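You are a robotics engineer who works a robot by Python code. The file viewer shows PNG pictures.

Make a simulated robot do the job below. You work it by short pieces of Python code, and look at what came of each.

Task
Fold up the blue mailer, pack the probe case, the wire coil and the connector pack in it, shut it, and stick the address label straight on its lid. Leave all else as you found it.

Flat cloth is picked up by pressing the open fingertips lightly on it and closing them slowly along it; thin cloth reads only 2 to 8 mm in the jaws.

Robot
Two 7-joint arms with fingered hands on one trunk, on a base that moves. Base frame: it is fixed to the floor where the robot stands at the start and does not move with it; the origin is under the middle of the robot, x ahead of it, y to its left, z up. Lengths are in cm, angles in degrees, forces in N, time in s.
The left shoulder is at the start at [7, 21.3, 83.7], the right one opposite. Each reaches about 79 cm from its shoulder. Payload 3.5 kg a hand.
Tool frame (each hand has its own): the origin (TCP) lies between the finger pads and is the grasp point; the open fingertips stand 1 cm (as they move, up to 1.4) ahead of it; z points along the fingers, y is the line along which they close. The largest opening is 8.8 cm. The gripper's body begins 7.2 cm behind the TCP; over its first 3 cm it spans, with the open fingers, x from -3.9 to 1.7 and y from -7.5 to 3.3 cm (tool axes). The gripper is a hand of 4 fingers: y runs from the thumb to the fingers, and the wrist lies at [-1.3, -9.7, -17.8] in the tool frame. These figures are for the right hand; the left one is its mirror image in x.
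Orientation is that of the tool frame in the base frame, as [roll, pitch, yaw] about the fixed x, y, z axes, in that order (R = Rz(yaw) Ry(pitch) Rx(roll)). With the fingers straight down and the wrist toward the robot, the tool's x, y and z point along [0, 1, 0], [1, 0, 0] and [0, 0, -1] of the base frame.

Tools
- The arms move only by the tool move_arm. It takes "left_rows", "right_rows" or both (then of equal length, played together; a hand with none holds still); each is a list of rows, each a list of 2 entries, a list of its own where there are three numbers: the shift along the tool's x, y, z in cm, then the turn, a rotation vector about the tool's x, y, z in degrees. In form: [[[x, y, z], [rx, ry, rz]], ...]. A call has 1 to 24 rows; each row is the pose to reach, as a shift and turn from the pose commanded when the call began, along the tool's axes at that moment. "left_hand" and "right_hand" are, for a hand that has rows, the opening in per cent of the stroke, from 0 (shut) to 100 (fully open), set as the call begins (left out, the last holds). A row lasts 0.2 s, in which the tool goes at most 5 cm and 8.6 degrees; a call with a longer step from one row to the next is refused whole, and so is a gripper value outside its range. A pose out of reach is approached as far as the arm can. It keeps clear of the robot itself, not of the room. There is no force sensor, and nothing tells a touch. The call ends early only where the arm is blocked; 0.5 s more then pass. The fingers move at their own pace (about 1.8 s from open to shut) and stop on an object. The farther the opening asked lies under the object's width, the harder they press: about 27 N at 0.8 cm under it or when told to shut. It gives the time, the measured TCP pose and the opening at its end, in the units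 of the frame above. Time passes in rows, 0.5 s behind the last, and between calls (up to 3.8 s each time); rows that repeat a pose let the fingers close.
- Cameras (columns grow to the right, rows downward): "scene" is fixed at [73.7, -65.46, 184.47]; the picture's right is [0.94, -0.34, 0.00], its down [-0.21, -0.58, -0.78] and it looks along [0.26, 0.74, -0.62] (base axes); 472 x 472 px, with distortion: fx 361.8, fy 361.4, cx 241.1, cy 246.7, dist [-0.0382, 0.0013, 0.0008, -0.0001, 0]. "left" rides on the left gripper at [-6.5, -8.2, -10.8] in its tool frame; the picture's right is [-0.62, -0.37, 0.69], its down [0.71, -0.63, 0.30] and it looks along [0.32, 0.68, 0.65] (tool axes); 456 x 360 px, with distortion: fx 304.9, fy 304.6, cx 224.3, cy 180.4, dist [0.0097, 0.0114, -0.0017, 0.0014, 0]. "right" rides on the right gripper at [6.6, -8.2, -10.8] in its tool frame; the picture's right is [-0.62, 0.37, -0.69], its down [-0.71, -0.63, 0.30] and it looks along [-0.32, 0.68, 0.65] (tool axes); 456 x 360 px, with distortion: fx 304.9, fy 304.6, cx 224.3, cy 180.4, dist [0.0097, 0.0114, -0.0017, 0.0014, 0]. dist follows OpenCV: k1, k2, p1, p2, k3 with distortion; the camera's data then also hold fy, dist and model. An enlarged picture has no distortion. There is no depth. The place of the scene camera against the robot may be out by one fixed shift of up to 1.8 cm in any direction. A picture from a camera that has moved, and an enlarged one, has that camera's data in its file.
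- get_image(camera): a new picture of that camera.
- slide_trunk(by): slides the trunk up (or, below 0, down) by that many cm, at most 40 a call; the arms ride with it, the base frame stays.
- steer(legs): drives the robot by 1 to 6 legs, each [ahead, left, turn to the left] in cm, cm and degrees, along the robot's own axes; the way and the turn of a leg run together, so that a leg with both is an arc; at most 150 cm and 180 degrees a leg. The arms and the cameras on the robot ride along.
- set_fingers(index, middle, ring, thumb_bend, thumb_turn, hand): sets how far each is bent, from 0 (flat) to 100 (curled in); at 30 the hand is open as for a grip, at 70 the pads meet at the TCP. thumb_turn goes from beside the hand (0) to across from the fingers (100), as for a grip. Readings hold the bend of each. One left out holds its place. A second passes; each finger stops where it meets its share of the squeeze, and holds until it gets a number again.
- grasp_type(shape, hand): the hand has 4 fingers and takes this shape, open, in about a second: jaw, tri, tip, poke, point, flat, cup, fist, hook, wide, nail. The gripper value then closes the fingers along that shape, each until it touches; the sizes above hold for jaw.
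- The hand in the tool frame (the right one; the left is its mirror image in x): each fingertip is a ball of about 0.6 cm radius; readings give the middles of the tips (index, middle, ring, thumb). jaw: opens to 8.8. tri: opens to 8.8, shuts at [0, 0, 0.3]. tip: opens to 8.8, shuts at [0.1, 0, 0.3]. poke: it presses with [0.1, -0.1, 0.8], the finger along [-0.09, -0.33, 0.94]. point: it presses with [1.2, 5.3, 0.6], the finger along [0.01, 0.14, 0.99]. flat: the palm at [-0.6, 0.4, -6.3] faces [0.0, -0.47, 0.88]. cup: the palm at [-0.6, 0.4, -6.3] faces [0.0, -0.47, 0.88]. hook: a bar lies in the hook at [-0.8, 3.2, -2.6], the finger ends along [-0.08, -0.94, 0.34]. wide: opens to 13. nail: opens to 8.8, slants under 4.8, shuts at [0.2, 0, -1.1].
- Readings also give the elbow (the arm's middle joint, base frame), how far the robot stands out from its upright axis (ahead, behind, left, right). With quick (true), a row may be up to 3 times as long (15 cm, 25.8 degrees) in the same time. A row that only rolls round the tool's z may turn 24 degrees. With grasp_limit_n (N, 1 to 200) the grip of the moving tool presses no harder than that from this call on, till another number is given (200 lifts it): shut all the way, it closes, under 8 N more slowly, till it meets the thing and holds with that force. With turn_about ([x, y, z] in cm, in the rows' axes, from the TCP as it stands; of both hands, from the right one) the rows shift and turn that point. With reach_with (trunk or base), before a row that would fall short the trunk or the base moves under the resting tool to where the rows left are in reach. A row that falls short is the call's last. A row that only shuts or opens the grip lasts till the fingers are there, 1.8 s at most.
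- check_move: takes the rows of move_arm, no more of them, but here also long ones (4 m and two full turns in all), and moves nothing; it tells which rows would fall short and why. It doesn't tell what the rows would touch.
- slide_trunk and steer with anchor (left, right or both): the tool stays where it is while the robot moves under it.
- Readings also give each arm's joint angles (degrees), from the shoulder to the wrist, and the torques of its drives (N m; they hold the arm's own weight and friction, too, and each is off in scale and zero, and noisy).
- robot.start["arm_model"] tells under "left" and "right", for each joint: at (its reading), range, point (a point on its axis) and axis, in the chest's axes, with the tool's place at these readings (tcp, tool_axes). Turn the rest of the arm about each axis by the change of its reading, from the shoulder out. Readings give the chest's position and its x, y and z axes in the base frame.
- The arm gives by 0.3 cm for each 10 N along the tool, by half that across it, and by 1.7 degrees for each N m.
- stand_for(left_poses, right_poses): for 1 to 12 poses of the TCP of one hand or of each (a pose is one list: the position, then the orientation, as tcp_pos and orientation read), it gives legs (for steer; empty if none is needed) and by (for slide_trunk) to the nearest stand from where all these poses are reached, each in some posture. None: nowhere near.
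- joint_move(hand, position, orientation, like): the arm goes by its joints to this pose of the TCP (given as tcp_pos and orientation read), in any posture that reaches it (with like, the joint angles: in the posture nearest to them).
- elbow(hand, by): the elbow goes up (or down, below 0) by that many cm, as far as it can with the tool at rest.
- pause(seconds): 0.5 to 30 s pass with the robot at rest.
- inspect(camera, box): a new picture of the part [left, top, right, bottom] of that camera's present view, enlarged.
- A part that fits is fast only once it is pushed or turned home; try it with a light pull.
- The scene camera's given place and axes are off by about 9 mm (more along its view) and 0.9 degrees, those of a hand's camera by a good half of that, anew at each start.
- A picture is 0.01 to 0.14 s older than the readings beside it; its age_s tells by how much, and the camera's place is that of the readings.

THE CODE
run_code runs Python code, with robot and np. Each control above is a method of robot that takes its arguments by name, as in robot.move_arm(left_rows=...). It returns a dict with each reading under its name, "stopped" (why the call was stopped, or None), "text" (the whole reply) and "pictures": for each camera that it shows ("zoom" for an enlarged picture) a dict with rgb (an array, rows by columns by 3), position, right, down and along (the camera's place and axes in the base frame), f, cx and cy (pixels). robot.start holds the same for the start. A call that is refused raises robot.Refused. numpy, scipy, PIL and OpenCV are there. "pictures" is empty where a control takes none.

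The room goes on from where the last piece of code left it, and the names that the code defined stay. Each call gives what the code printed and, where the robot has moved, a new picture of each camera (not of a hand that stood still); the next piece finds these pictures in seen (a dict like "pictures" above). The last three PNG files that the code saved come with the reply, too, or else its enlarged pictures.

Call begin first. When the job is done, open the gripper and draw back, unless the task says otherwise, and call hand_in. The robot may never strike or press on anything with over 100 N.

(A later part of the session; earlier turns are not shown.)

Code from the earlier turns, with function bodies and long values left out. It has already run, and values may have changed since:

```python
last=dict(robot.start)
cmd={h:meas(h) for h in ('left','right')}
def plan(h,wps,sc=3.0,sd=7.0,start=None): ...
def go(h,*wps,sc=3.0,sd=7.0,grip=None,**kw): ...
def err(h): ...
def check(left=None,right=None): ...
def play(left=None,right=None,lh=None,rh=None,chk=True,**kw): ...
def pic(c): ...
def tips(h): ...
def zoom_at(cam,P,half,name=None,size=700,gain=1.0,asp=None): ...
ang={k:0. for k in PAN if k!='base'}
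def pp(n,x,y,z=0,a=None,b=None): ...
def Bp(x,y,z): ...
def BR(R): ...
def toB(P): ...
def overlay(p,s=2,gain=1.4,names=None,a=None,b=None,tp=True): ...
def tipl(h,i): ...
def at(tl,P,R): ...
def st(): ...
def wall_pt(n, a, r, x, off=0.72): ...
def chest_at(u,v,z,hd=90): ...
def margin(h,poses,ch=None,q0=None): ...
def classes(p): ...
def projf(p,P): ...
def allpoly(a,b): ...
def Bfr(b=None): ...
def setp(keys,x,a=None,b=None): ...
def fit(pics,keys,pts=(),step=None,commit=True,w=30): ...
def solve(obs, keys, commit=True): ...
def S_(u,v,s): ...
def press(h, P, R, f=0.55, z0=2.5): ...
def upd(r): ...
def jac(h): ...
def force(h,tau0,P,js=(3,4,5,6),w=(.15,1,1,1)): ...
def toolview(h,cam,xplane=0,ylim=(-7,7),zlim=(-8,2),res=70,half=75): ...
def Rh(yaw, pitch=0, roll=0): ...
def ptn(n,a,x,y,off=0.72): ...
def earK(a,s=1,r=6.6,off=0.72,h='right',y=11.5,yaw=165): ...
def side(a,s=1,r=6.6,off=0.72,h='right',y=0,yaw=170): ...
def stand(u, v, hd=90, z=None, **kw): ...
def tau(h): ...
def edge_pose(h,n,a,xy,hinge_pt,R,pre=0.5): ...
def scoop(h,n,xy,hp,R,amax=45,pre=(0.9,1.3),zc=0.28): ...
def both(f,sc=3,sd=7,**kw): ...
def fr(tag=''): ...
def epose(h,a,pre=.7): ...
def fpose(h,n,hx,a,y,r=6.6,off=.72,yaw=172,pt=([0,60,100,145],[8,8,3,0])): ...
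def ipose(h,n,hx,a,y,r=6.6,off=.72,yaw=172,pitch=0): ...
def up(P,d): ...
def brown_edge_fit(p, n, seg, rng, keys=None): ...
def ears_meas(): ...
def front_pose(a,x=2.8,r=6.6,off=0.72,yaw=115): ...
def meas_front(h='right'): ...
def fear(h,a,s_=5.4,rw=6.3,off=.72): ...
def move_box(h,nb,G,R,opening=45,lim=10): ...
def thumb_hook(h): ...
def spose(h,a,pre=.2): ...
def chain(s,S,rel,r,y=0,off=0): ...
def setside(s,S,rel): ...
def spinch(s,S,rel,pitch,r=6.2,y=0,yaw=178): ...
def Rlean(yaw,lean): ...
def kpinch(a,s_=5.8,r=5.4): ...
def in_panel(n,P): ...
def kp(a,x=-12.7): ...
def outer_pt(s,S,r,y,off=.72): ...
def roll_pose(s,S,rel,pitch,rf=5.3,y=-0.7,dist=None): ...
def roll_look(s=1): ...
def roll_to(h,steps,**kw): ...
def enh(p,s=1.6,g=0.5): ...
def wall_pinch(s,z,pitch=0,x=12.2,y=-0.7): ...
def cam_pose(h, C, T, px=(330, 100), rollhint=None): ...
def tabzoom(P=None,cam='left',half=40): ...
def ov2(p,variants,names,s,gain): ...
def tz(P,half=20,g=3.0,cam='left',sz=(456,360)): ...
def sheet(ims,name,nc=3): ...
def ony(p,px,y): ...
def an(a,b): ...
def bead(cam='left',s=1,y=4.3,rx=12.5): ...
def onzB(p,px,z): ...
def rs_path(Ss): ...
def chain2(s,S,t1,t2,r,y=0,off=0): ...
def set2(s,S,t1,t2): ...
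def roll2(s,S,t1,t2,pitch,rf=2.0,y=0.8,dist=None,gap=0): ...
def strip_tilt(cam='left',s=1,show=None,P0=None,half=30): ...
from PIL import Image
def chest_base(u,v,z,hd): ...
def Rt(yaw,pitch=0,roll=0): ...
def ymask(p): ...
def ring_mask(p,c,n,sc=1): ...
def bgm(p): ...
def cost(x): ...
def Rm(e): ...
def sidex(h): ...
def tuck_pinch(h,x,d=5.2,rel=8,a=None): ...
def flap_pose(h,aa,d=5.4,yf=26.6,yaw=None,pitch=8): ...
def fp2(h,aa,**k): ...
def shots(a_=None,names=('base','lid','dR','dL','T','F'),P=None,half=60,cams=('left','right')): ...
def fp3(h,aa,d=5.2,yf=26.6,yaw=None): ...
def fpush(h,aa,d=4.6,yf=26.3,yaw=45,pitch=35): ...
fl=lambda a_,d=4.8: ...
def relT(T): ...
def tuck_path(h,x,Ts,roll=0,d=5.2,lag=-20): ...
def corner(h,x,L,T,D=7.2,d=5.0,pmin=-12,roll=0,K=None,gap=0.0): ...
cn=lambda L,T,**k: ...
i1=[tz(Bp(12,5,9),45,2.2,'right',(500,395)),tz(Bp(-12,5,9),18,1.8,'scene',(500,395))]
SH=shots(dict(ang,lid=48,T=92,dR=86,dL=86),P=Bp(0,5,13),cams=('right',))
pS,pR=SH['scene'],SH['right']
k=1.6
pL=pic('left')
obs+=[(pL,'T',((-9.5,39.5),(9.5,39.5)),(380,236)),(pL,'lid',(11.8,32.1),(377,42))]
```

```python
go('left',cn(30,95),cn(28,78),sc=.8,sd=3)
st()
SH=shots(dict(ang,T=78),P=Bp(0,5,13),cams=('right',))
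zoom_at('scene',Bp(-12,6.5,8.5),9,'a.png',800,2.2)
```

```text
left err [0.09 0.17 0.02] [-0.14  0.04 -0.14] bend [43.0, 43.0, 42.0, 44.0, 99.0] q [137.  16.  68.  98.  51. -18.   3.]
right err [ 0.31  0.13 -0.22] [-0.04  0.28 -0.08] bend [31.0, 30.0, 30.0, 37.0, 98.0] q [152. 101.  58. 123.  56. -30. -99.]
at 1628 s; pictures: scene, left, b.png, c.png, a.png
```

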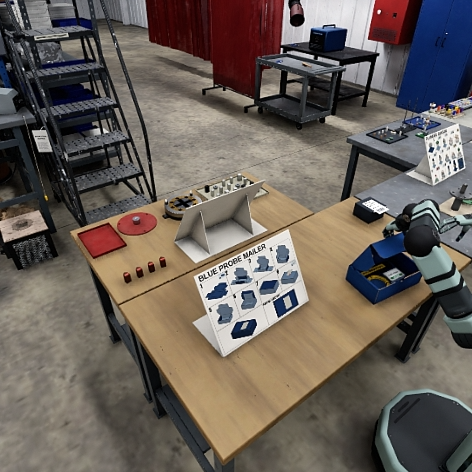

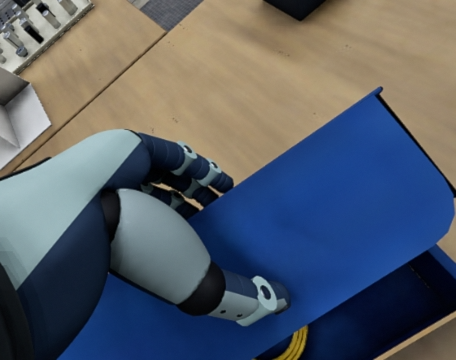

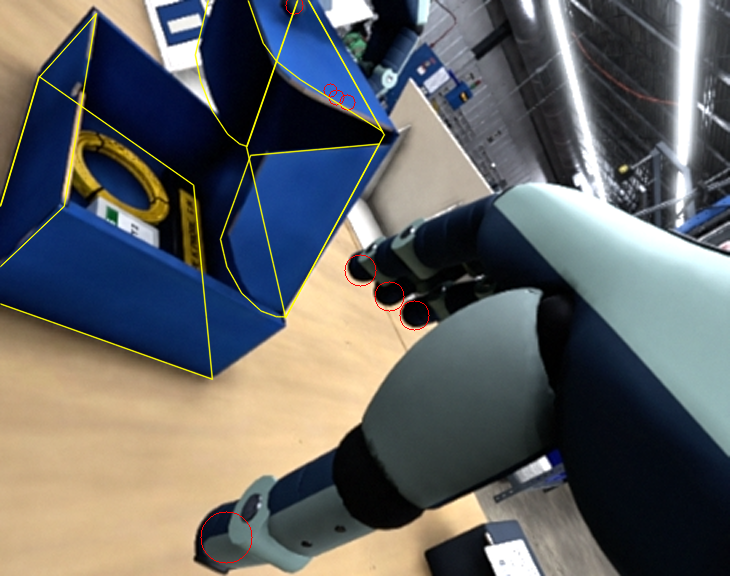

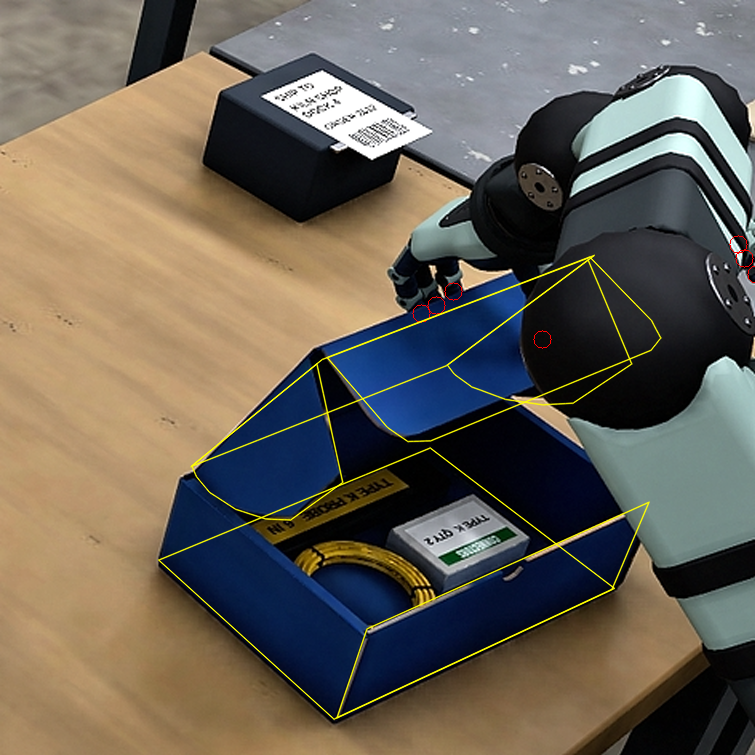

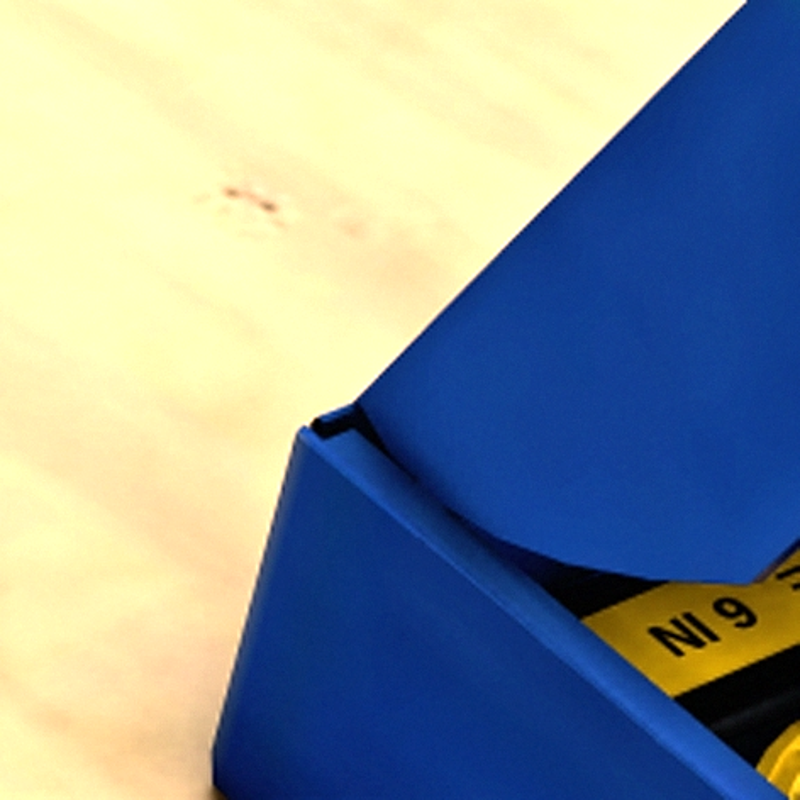

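```python
go('left',cn(22,70),cn(14,62),cn(6,55),sc=.8,sd=3)
go('left',up(cmd['left'],4),sc=1.5)
go('left',(Bp(-16,-4,30),Rh(60,10)),(Bp(-27,-8,18),Rh(30,25)),grip=100)
st()
SH=shots(dict(ang,T=78,lid=12,K=85),P=Bp(0,5,13))
```

```text
left err [ 0.26  0.13 -0.03] [-0.06 -0.13 -0.39] bend [30.0, 30.0, 30.0, 34.0, 98.0] q [ 152.   82.   41.  110.   36.  -43. -102.]
right err [ 0.    0.03 -0.2 ] [-0.04  0.28 -0.08] bend [31.0, 30.0, 30.0, 37.0, 98.0] q [152. 100.  58. 123.  56. -30. -99.]
at 1640 s; pictures: scene, left, a.png, b.png, c.png
```

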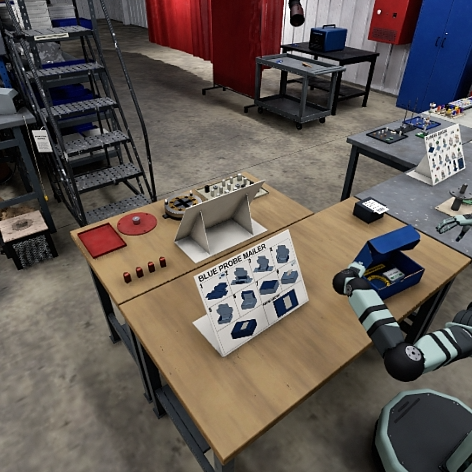

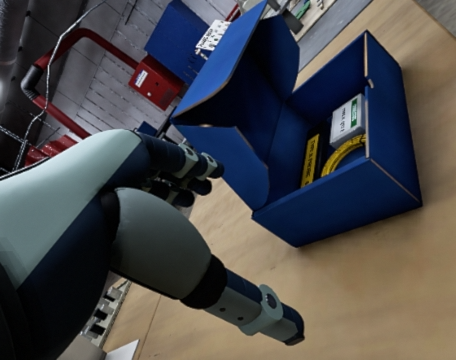

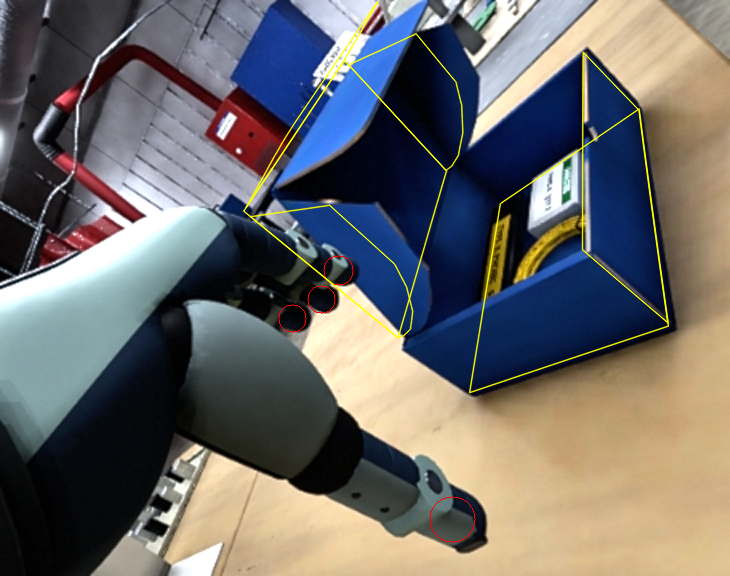

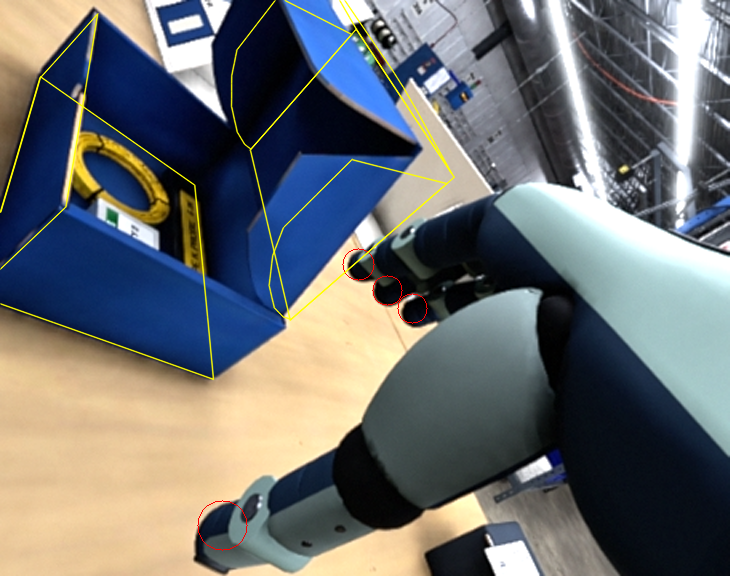

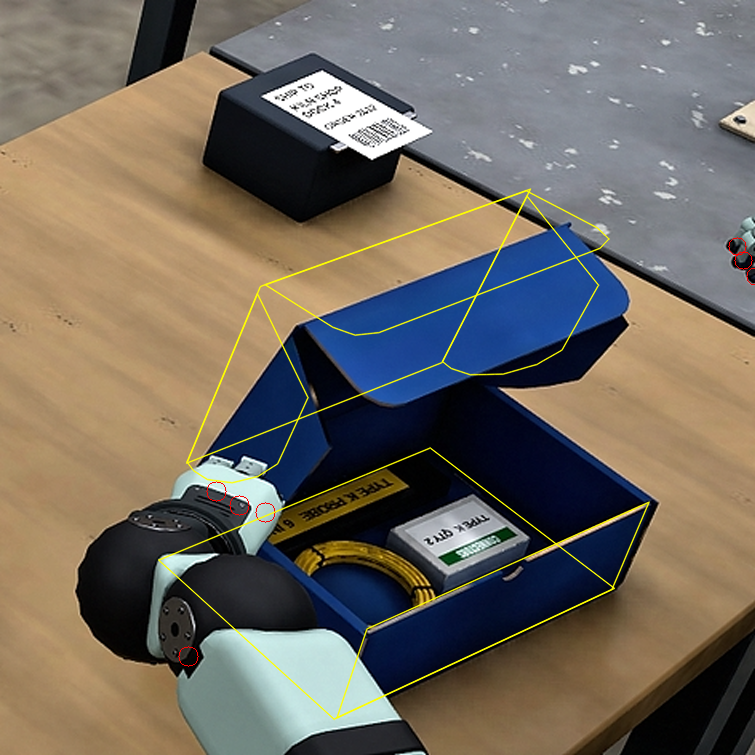

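```python
pS,pR,pL=SH['scene'],SH['right'],SH['left']; k=1.6
obs=[(pL,'base',(-12.85,-8.25),S_(676,329,k)),(pL,'base',(-12.85,8.25),S_(475,394,k)),(pL,'base',(12.85,-8.25),S_(641,108,k)),(pL,'F',(-12.6,-16.1),S_(590,252,k)),(pL,'F',(12.6,-16.1),S_(586,49,k)),(pL,'dR',(18.7,29.1),S_(449,24,k)),(pL,'dL',(-18.7,29.1),S_(378,204,k)),(pL,'lid',(-11.8,32.1),S_(274,192,k)),
(pR,'base',(12.85,8.25),S_(215,378,k)),(pR,'base',(-12.85,-8.25),S_(39,75,k)),(pR,'F',(12.6,-16.1),S_(66,205,k)),(pR,'F',(-12.6,-16.1),S_(95,10,k)),(pR,'dR',(18.7,29.1),S_(300,153,k)),(pR,'lid',(11.8,32.1),S_(420,148,k)),(pR,'dL',(-18.7,23.2),S_(213,40,k)),
(pS,'dL',(-18.7,29.1),S_(330,447,k)),(pS,'lid',(-11.8,32.1),S_(299,326,k)),(pS,'dR',(18.7,29.1),S_(628,324,k)),(pS,'lid',(11.8,32.1),S_(569,224,k)),
(pS,'T',((-9.5,39.5),(9.5,39.5)),S_(510,364,k)),(pL,'T',((-9.5,39.5),(9.5,39.5)),S_(390,78,k)),(pR,'T',((-9.5,39.5),(9.5,39.5)),S_(297,36,k))]
solve(obs,['x','y','th','F','K','lid','dR','dL','T'])
```

```text
{'x': 94.0, 'y': 17.8, 'th': -7.5, 'F': 90.7, 'K': 88.9, 'lid': 18.6, 'dR': 79.6, 'dL': 78.7, 'T': 88.1} res [-1.7 -2.1 -2.4 -0.1 -1.   0.4 -2.1 -2.2 -1.4  1.6  0.  -1.3 -1.8 -1.3 -1.4 -1.9 -1.9 -1.4 -1.5 -1.2 -1.3 -0.6 -0.8 -0.  -0.1  0.6 -0.8 -0.8 -1.8  1.9 -0.7
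  0.5 -0.8  0.6 -0.7  0.7 -0.9  0.  -0.   0.5 -0.4]
at 1640 s; pictures: none, as the robot has not moved
```

```python
cr=lambda L,T,x=1,**k: corner('right',x,L,T,roll=20,gap=0.3,**k)[0]
def lflap(L,a,d=4.6,yf=27.4,h='left'):
    s=sidex(h); n='dR' if s>0 else 'dL'; a_=dict(ang,lid=L); a_[n]=a
    return at([s*0.5,0.8,0.3],pp(n,s*(11.8+d),yf,-0.72,a_),Rh(90+s*62,35))
LT=[(18.6,80),(20,90),(30,90),(40,90),(50,90),(58,98),(64,105),(70,105)]
print([round(m[0]) for m in margin('right',[cr(*x_) for x_ in LT])],[round(m[0]) for m in margin('left',[lflap(L,92) for L in (18,30,40,50)])])
wr=[(Bp(18,-5,27),Rh(120,15)),up(cr(18.6,85),3.5)]
print(check(right=plan('right',wr+[cr(*x_) for x_ in LT]))[:400])
wl=[(lflap(18.6,80)[0]+BR(np.eye(3))@[-3,0,0],lflap(18.6,80)[1])]
print(check(left=plan('left',wl+[lflap(L,92) for L in (18,30,40,50)]))[:400])
```

```text
[28, 29, 27, 17, 7, 2, 1, -2] [35, 31, 28, 27]
right hand would fall short: row 24 (row 24: the arm would meet the robot's body; short by 1.5 cm and 6.0 degrees; another posture of the arm reaches the last pose; with reach_with the robot looks for a place from which the rows are in reach)
right fingertips at the last pose, as now bent (base frame): [[167.7, 19.4, 93.8], [169.0, 20.1, 93.5], [170.3, 20.5, 93.5], [169.6, 11.7, 88.1]]
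every row is in reach
left fingertips at the last pose, as now bent (base frame): [[158.1, 17.1, 94.4], [157.2, 18.3, 94.2], [156.3, 19.3, 94.6], [151.3, 12.5, 88.8]]
at 1642 s; pictures: scene
```

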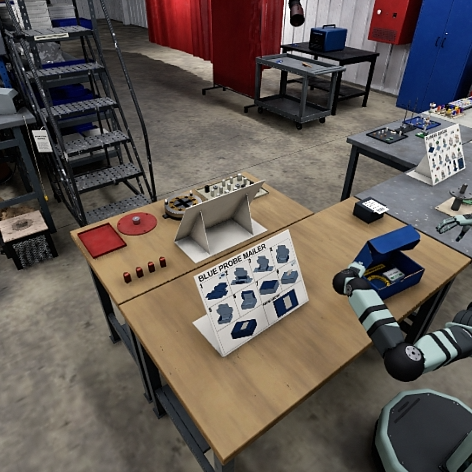

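```python
LT2=LT+[(78,98)]
for cu,cv_,cz,hd in ((90,-37,106,90),(88,-37,106,83),(90,-40,104,83),(94,-38,104,90),(90,-36,100,83)):
    ch=chest_at(cu,cv_,cz,hd)
    print(cu,cv_,cz,hd,[round(m[0]) for m in margin('right',[cr(*x_) for x_ in LT2],ch=ch)],[round(m[0]) for m in margin('left',[lflap(L,92) for L in (18,30,40,50)],ch=ch)],
     [round(m[0]) for m in margin('left',[at([-.5,.6,.3],Bp(-5,2,12),Rh(30,20)),at([-.5,.6,.3],Bp(-3,-4,9),Rh(30,20))],ch=ch)])
```

```text
90 -37 106 90 [33, 34, 32, 30, 19, 14, 13, 9, -3] [54, 49, 46, 44] [55, 40]
88 -37 106 83 [33, 34, 34, 33, 24, 18, 17, 16, 15] [46, 41, 38, 37] [50, 34]
90 -40 104 83 [23, 25, 33, 34, 33, 27, 25, 24, 21] [56, 50, 47, 45] [57, 41]
94 -38 104 90 [31, 32, 32, 30, 26, 20, 19, 12, -2] [57, 53, 50, 48] [57, 41]
90 -36 100 83 [27, 29, 31, 30, 27, 19, 16, 14, 0] [46, 40, 37, 34] [48, 31]
at 1642 s; pictures: none, as the robot has not moved
```

```python
stand(88,-38.5,83,106)
print(toB(cmd['left'][0]),toB(cmd['right'][0]))
play(left=plan('left',[(Bp(-24,-6,17),Rh(30,30))]),right=plan('right',[(Bp(24,-8,20),Rh(145,25))]),lh=6,rh=68)
st()
SH=shots(P=Bp(0,5,13))
```

```text
chest [ 87.66 -38.45 106.09] hd 83.0
[-24.91 -12.93  17.98] [ 29.08 -16.43  17.72]
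left err [0.16 0.11 0.04] [ 0.08 -0.18 -0.05] bend [62.0, 63.0, 63.0, 66.0, 100.0] q [137.  74.  44. 103.  15. -37. -94.]
right err [-0.01 -0.12  0.08] [0.   0.   0.35] bend [43.0, 43.0, 42.0, 42.0, 99.0] q [145.  76.  49. 112.  31. -28. -88.]
at 1647 s; pictures: scene, right, left, a.png, b.png, c.png
```

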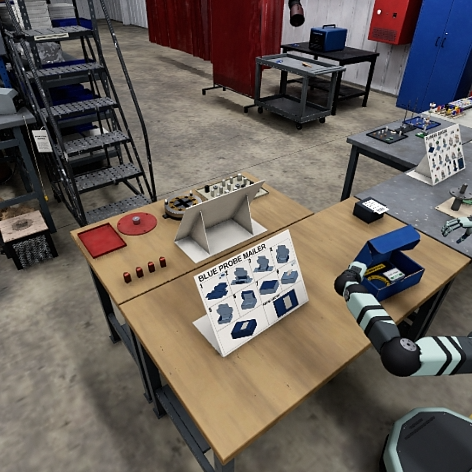

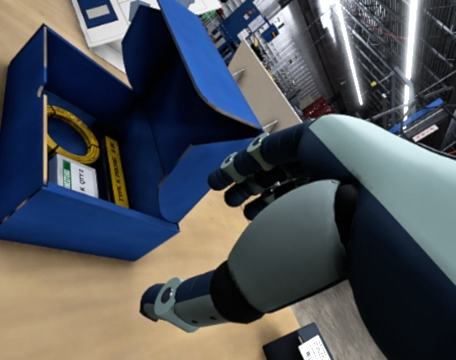

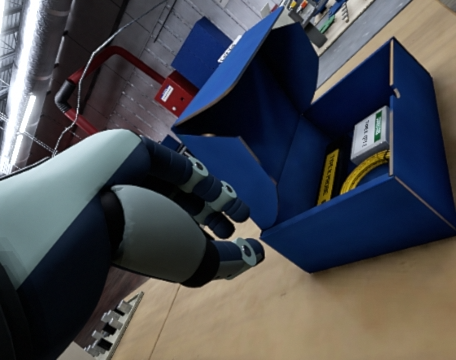

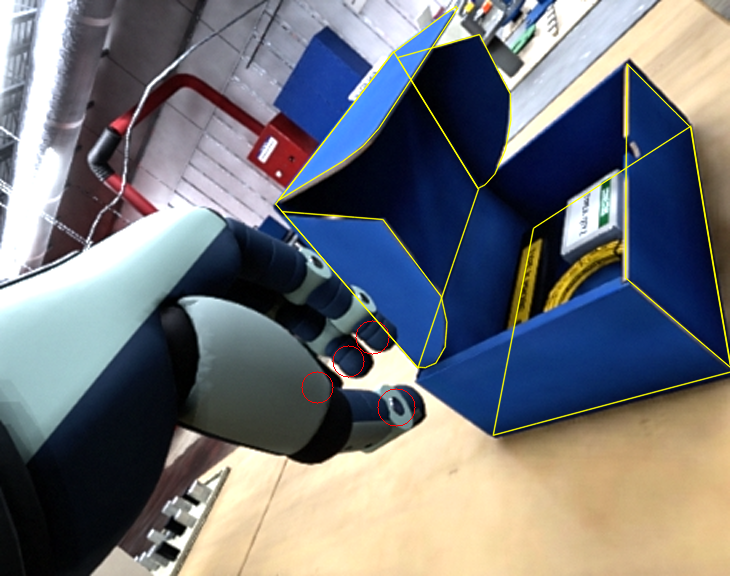

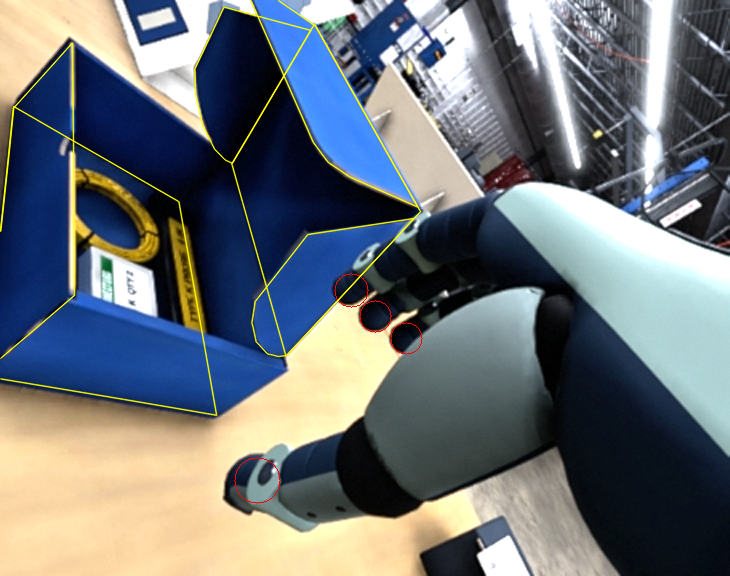

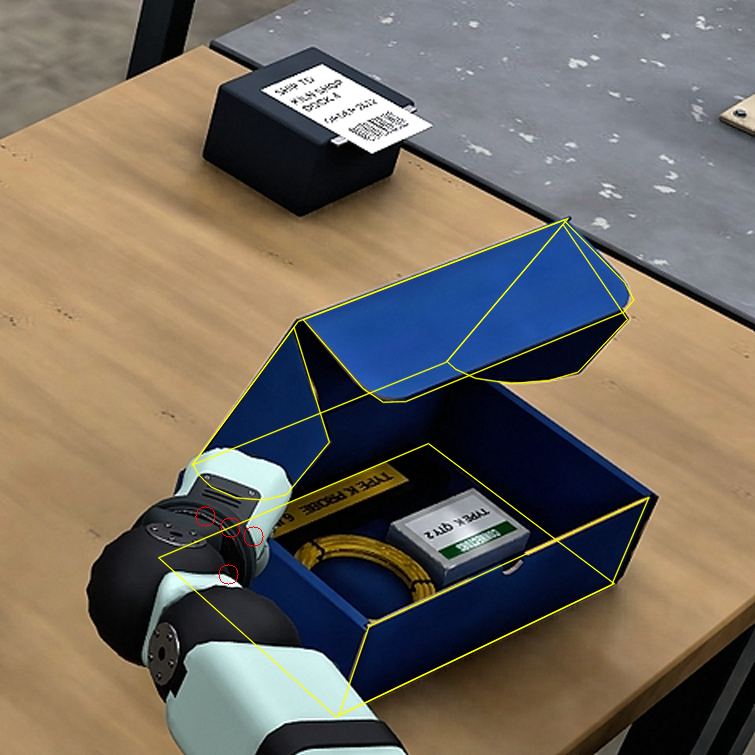

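```python
wr=[(Bp(16,-4,27),Rh(115,12)),up(cr(18.6,87),3.5)]
go('right',*wr); go('right',cr(18.6,87),sc=1)
go('left',(lflap(18.6,80)[0]+BR(np.eye(3))@[-2,0,0],lflap(18.6,80)[1]),sc=2)
go('left',lflap(18.6,80),lflap(18.6,89),sc=.5)
Ls=np.arange(20,35,1.5)
play(left=[lflap(L,89) for L in Ls],right=[cr(L,90) for L in Ls])
st()
SH=shots(dict(ang,lid=33.5,T=90,dL=89,dR=85),P=Bp(0,5,13))
zoom_at('left',Bp(-12,5,8.5),60,'b.png',700,2.2)
```

```text
left err [ 0.   -0.02  0.03] [-0.13  0.06  0.05] bend [69.0, 68.0, 67.0, 67.0, 100.0] q [117.  59.  53. 100.  -1. -25. -87.]
right err [ 0.03 -0.12  0.17] [ 0.09 -0.01  0.12] bend [45.0, 43.0, 43.0, 43.0, 99.0] q [131.  20.  69.  96.  54.  -2.  -2.]
at 1658 s; pictures: scene, right, left, a.png, c.png, b.png
```

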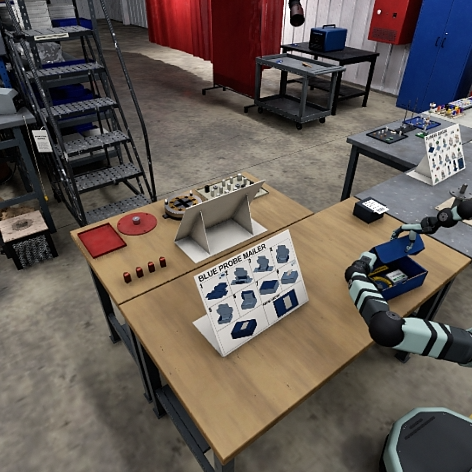

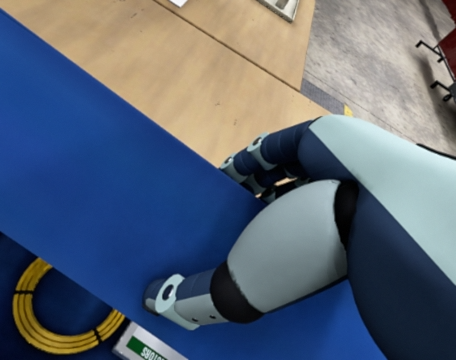

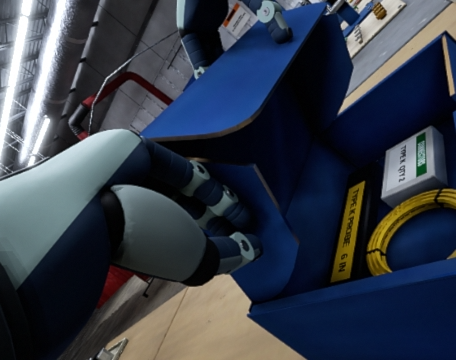

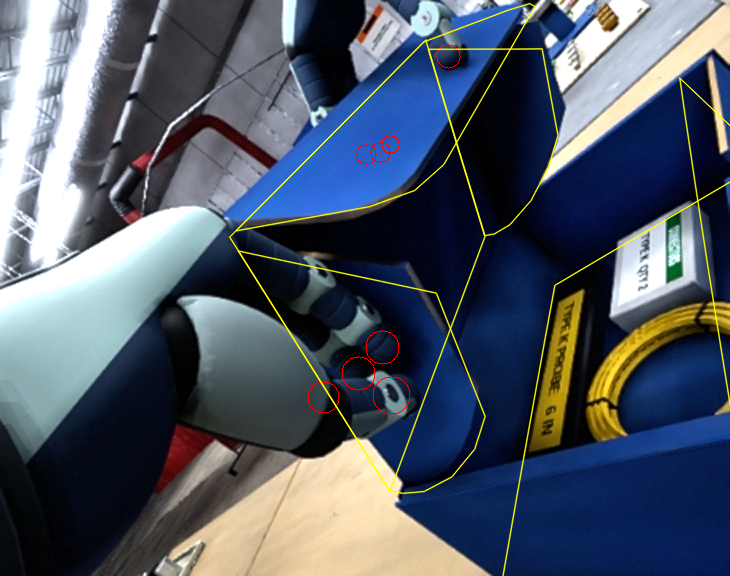

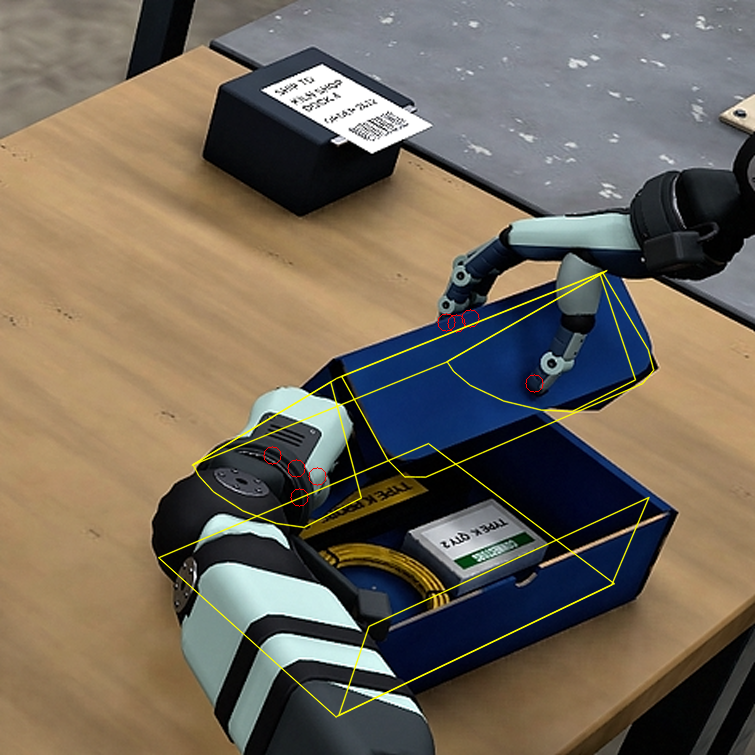

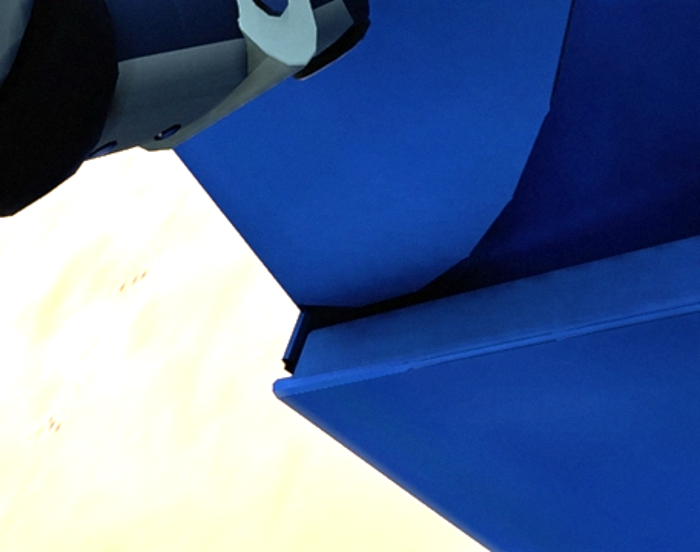

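```python
pS,pL=SH['scene'],SH['left']; k=1.6
obs=[(pL,'F',(12.6,-16.1),S_(712,56,k)),(pL,'dL',(-18.7,29.1),S_(408,263,k)),(pL,'lid',(-11.8,32.1),S_(224,212,k)),(pL,'K',(-12.6,16.1),S_(398,495,k)),(pL,'dR',(18.7,23.2),S_(564,108,k)),
(pS,'base',(12.85,-8.25),S_(637,596,k)),(pS,'F',(12.6,-16.1),S_(672,511,k)),(pS,'F',(0,-16.1),S_(526,574,k)),(pS,'lid',(-11.8,32.1),S_(335,360,k)),(pS,'dR',(18.7,29.1),S_(658,368,k)),(pS,'dR',(18.7,23.2),S_(599,410,k)),
(pS,'T',((-9.5,39.5),(9.5,39.5)),S_(480,438,k)),(pL,'T',((-9.5,39.5),(9.5,39.5)),S_(460,108,k))]
solve(obs,['x','y','th','lid','dR','dL','T'])
Image.fromarray(overlay(pL,1.6,1.4,names=['base','lid','dR','dL','T','F'])).save('a.png')
print(toB(tips('right')),toB(tips('left')))
zoom_at('left',Bp(12,6,8.5),30,'b.png',700,3)
```

```text
{'x': 94.2, 'y': 16.5, 'th': -8.9, 'lid': 27.8, 'dR': 83.4, 'dL': 86.0, 'T': 99.1} res [-2.6 -1.7  0.7  0.5 -4.9  5.4  0.9 -3.1  0.4  0.1 -0.4  0.8 -0.1 -0.1  4.1 -2.   3.8  1.2  0.1  0.8  0.  -0.7 -2.1  0. ]
[[ 0.01  3.41 19.57]
 [ 1.31  3.56 19.  ]
 [ 2.68  3.65 18.86]
 [ 0.55 -3.38 19.35]] [[-13.06  -0.59  14.93]
 [-13.7    0.59  14.89]
 [-14.57   1.83  15.28]
 [-14.59  -0.92  14.07]]
at 1658 s; pictures: a.png, b.png
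```

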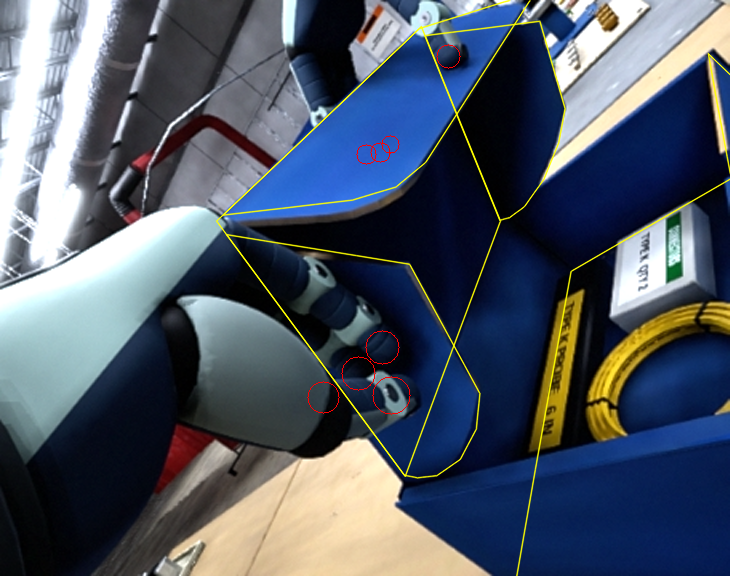

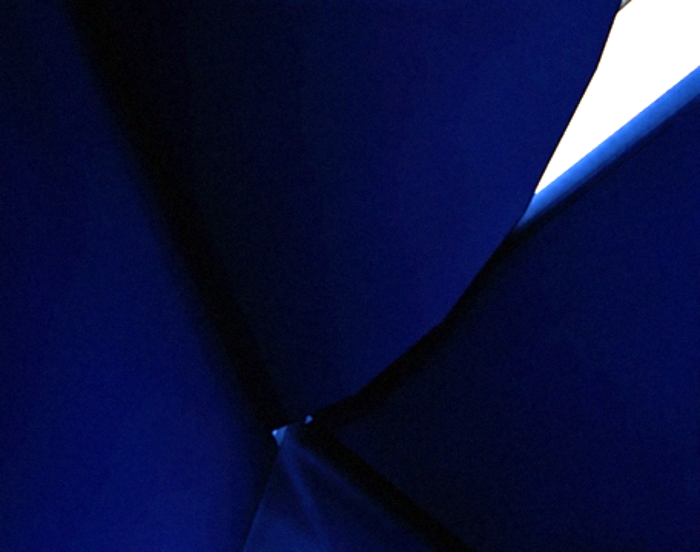

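```python
ct=lambda L,x=1,T=90: corner('right',x,L,T,D=4.2,d=2.2,roll=20,gap=0.2,pmin=-10)[0]
for L in (20,28,36,44): print(L,corner('right',1,L,90,D=4.2,d=2.2,roll=20,gap=0.2,pmin=-10)[1:])
play(right=plan('right',[cr(24,86),cr(19,80)],sc=.7),left=plan('left',[lflap(20,85)],sc=.5))
go('right',up(cmd['right'],1.0),sc=.7)
go('right',up(ct(19),1.0),sc=.8,grip=34)
go('right',ct(19),sc=.5)
go('left',lflap(19,96),sc=.4)
print(err('right')[0],err('left')[0])
for L0,L1 in ((19,26),(26,31),(31,36)):
    Ls=np.linspace(L0,L1,6)[1:]
    play(left=[lflap(L,96) for L in Ls],right=[ct(L) for L in Ls]); e=err('right')[0]; print(L1,e,err('left')[0],last['right_bend'])
    if e[2]>0.45: break
SH=shots(dict(ang,lid=L1,T=90,dL=96,dR=85),P=Bp(0,5,13))
```

```text
20 (-10, array([ 1.  , 30.79, -1.48]))
28 (-10, array([ 1.  , 30.3 , -1.16]))
36 (-7.100540161063966, array([ 1.  , 30.01, -0.92]))
44 (0.8994598389360079, array([ 1.  , 30.01, -0.92]))
[ 0.04 -0.18  0.01] [0.08 0.08 0.1 ]
26 [-0.02 -0.15  0.11] [-0.09 -0.01 -0.  ] [56.0, 57.0, 56.0, 55.0, 100.0]
31 [-0.1  -0.11  0.26] [-0.01  0.05 -0.05] [56.0, 56.0, 56.0, 58.0, 100.0]
36 [ 0.03 -0.15  0.11] [-0.01 -0.04 -0.02] [56.0, 57.0, 57.0, 56.0, 100.0]
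at 1670 s; pictures: scene, right, left, a.png, b.png, c.png
```

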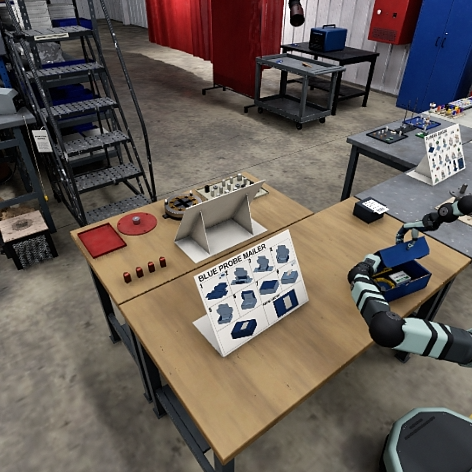

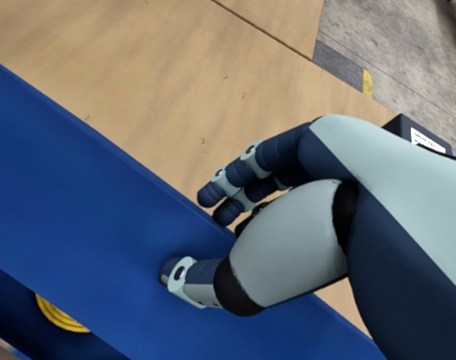

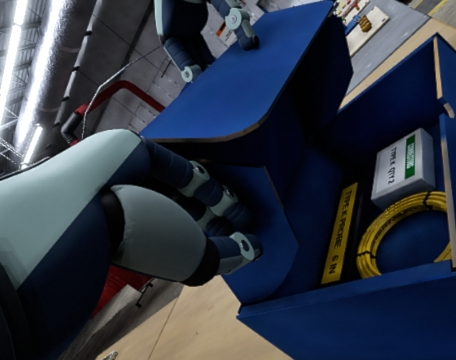

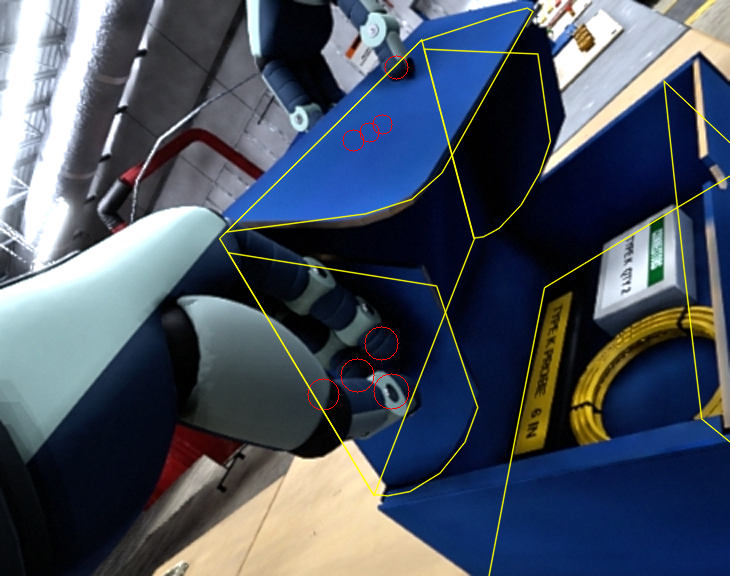

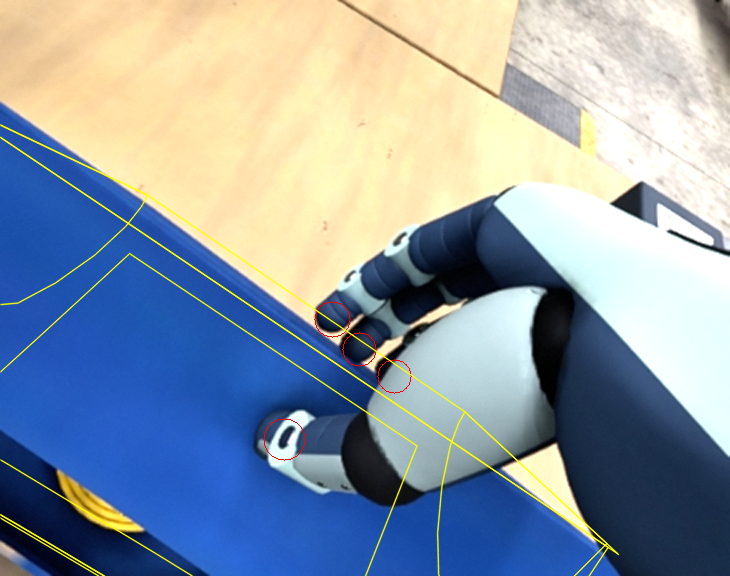

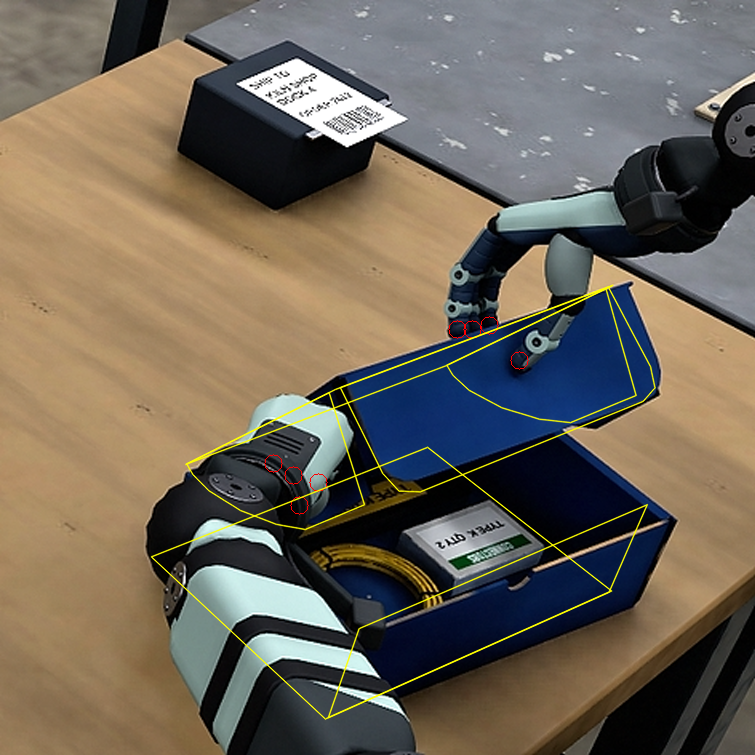

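```python
pS,pL=SH['scene'],SH['left']; k=1.6
obs=[(pL,'F',(12.6,-16.1),S_(697,58,k)),(pL,'dL',(-18.7,29.1),S_(425,268,k)),(pL,'lid',(-11.8,32.1),S_(223,217,k)),(pL,'K',(-12.6,16.1),S_(383,500,k)),(pL,'dR',(18.7,23.2),S_(564,117,k)),(pL,'F',(0,-16.1),S_(710,173,k)),
(pS,'base',(12.85,-8.25),S_(634,605,k)),(pS,'F',(12.6,-16.1),S_(673,520,k)),(pS,'F',(0,-16.1),S_(518,578,k)),(pS,'lid',(-11.8,32.1),S_(339,377,k)),(pS,'lid',(11.8,32.1),S_(630,284,k)),(pS,'dR',(18.7,23.2),S_(596,426,k)),
(pS,'T',((-9.5,39.5),(9.5,39.5)),S_(490,455,k)),(pL,'T',((-9.5,39.5),(9.5,39.5)),S_(465,118,k))]
solve(obs,['x','y','th','lid','dR','dL','T'])
Image.fromarray(overlay(pL,1.6,1.4,names=['base','lid','dR','dL','T','F'])).save('a.png')
print(toB(tips('right')),toB(tips('left')))
sheet([tz(Bp(12,5,8.5),40,3,'left',(600,474)),tz(Bp(-12,5,8.5),60,2.5,'left',(600,474))],'b.png',2)
```

```text
{'x': 94.4, 'y': 15.2, 'th': -11.2, 'lid': 32.7, 'dR': 84.0, 'dL': 92.9, 'T': 96.0} res [-2.2 -1.1  0.   0.  -6.   3.5 -1.4 -3.4 -0.3 -0.4 -3.6 -6.6 -0.9  1.2 -2.5  0.2  3.3 -1.   1.7  2.5  0.6  0.7  0.4  1.2 -3.7 -0. ]
[[ 0.07  2.31 19.97]
 [ 1.43  2.21 19.6 ]
 [ 2.97  2.28 19.39]
 [ 0.82 -1.98 20.41]] [[-12.33  -1.12  14.45]
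 [-13.08   0.2   14.26]
 [-13.91   1.21  14.76]
 [-13.91  -1.53  13.55]]
at 1670 s; pictures: a.png, b.png
```

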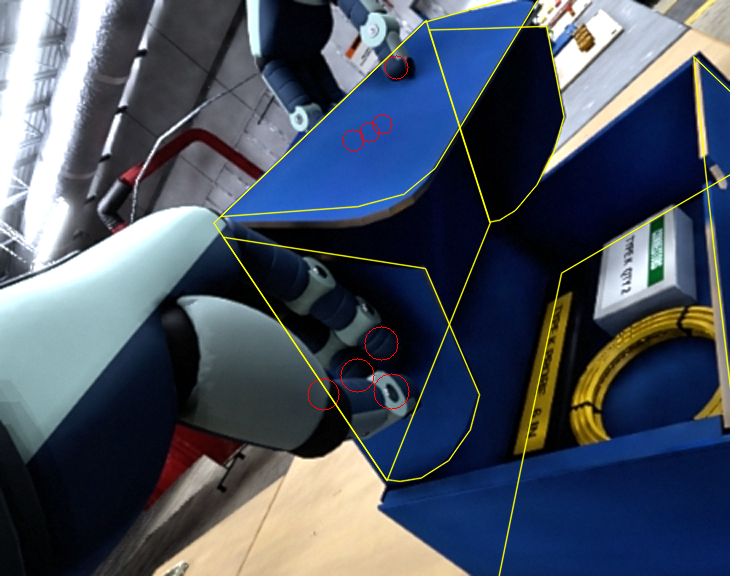

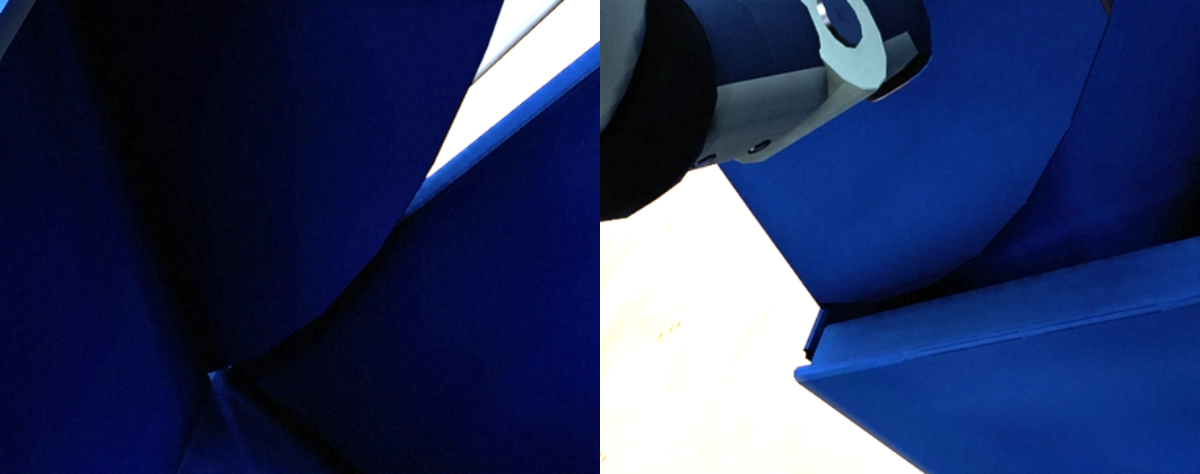

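```python
ct=lambda L,x=1,T=90: up(corner('right',x,L,T,D=4.2,d=2.3,roll=20,gap=0.35,pmin=-10)[0],-0.3)
print(toB(cmd['right'][0]),toB(ct(33)[0]),toB(cmd['left'][0]),toB(lflap(33,93)[0]))
for L0,L1 in ((33,38),(38,42),(42,46),(46,50)):
    Ls=np.linspace(L0,L1,5)[1:]
    play(left=[lflap(L,93,yf=28) for L in Ls],right=[ct(L) for L in Ls]); e=err('right')[0]; print(L1,e,err('left')[0],last['right_bend'])
    if e[2]>0.55: break
SH=shots(dict(ang,lid=L1,T=92,dL=93,dR=86),P=Bp(0,5,13))
```

```text
[ 0.72  0.42 20.29] [ 1.09 -0.28 20.6 ] [-13.32  -1.11  14.24] [-13.24  -1.46  14.78]
38 [ 0.13 -0.05 -0.03] [-0.07  0.07 -0.1 ] [56.0, 56.0, 57.0, 57.0, 100.0]
42 [-0.12 -0.1   0.12] [0.03 0.14 0.07] [56.0, 57.0, 56.0, 56.0, 100.0]
46 [ 0.1  -0.1   0.09] [ 0.09  0.11 -0.02] [56.0, 57.0, 56.0, 57.0, 100.0]
50 [-0.03 -0.1   0.05] [ 0.17  0.05 -0.13] [56.0, 56.0, 56.0, 55.0, 100.0]
at 1675 s; pictures: scene, right, left, a.png, b.png, c.png
```

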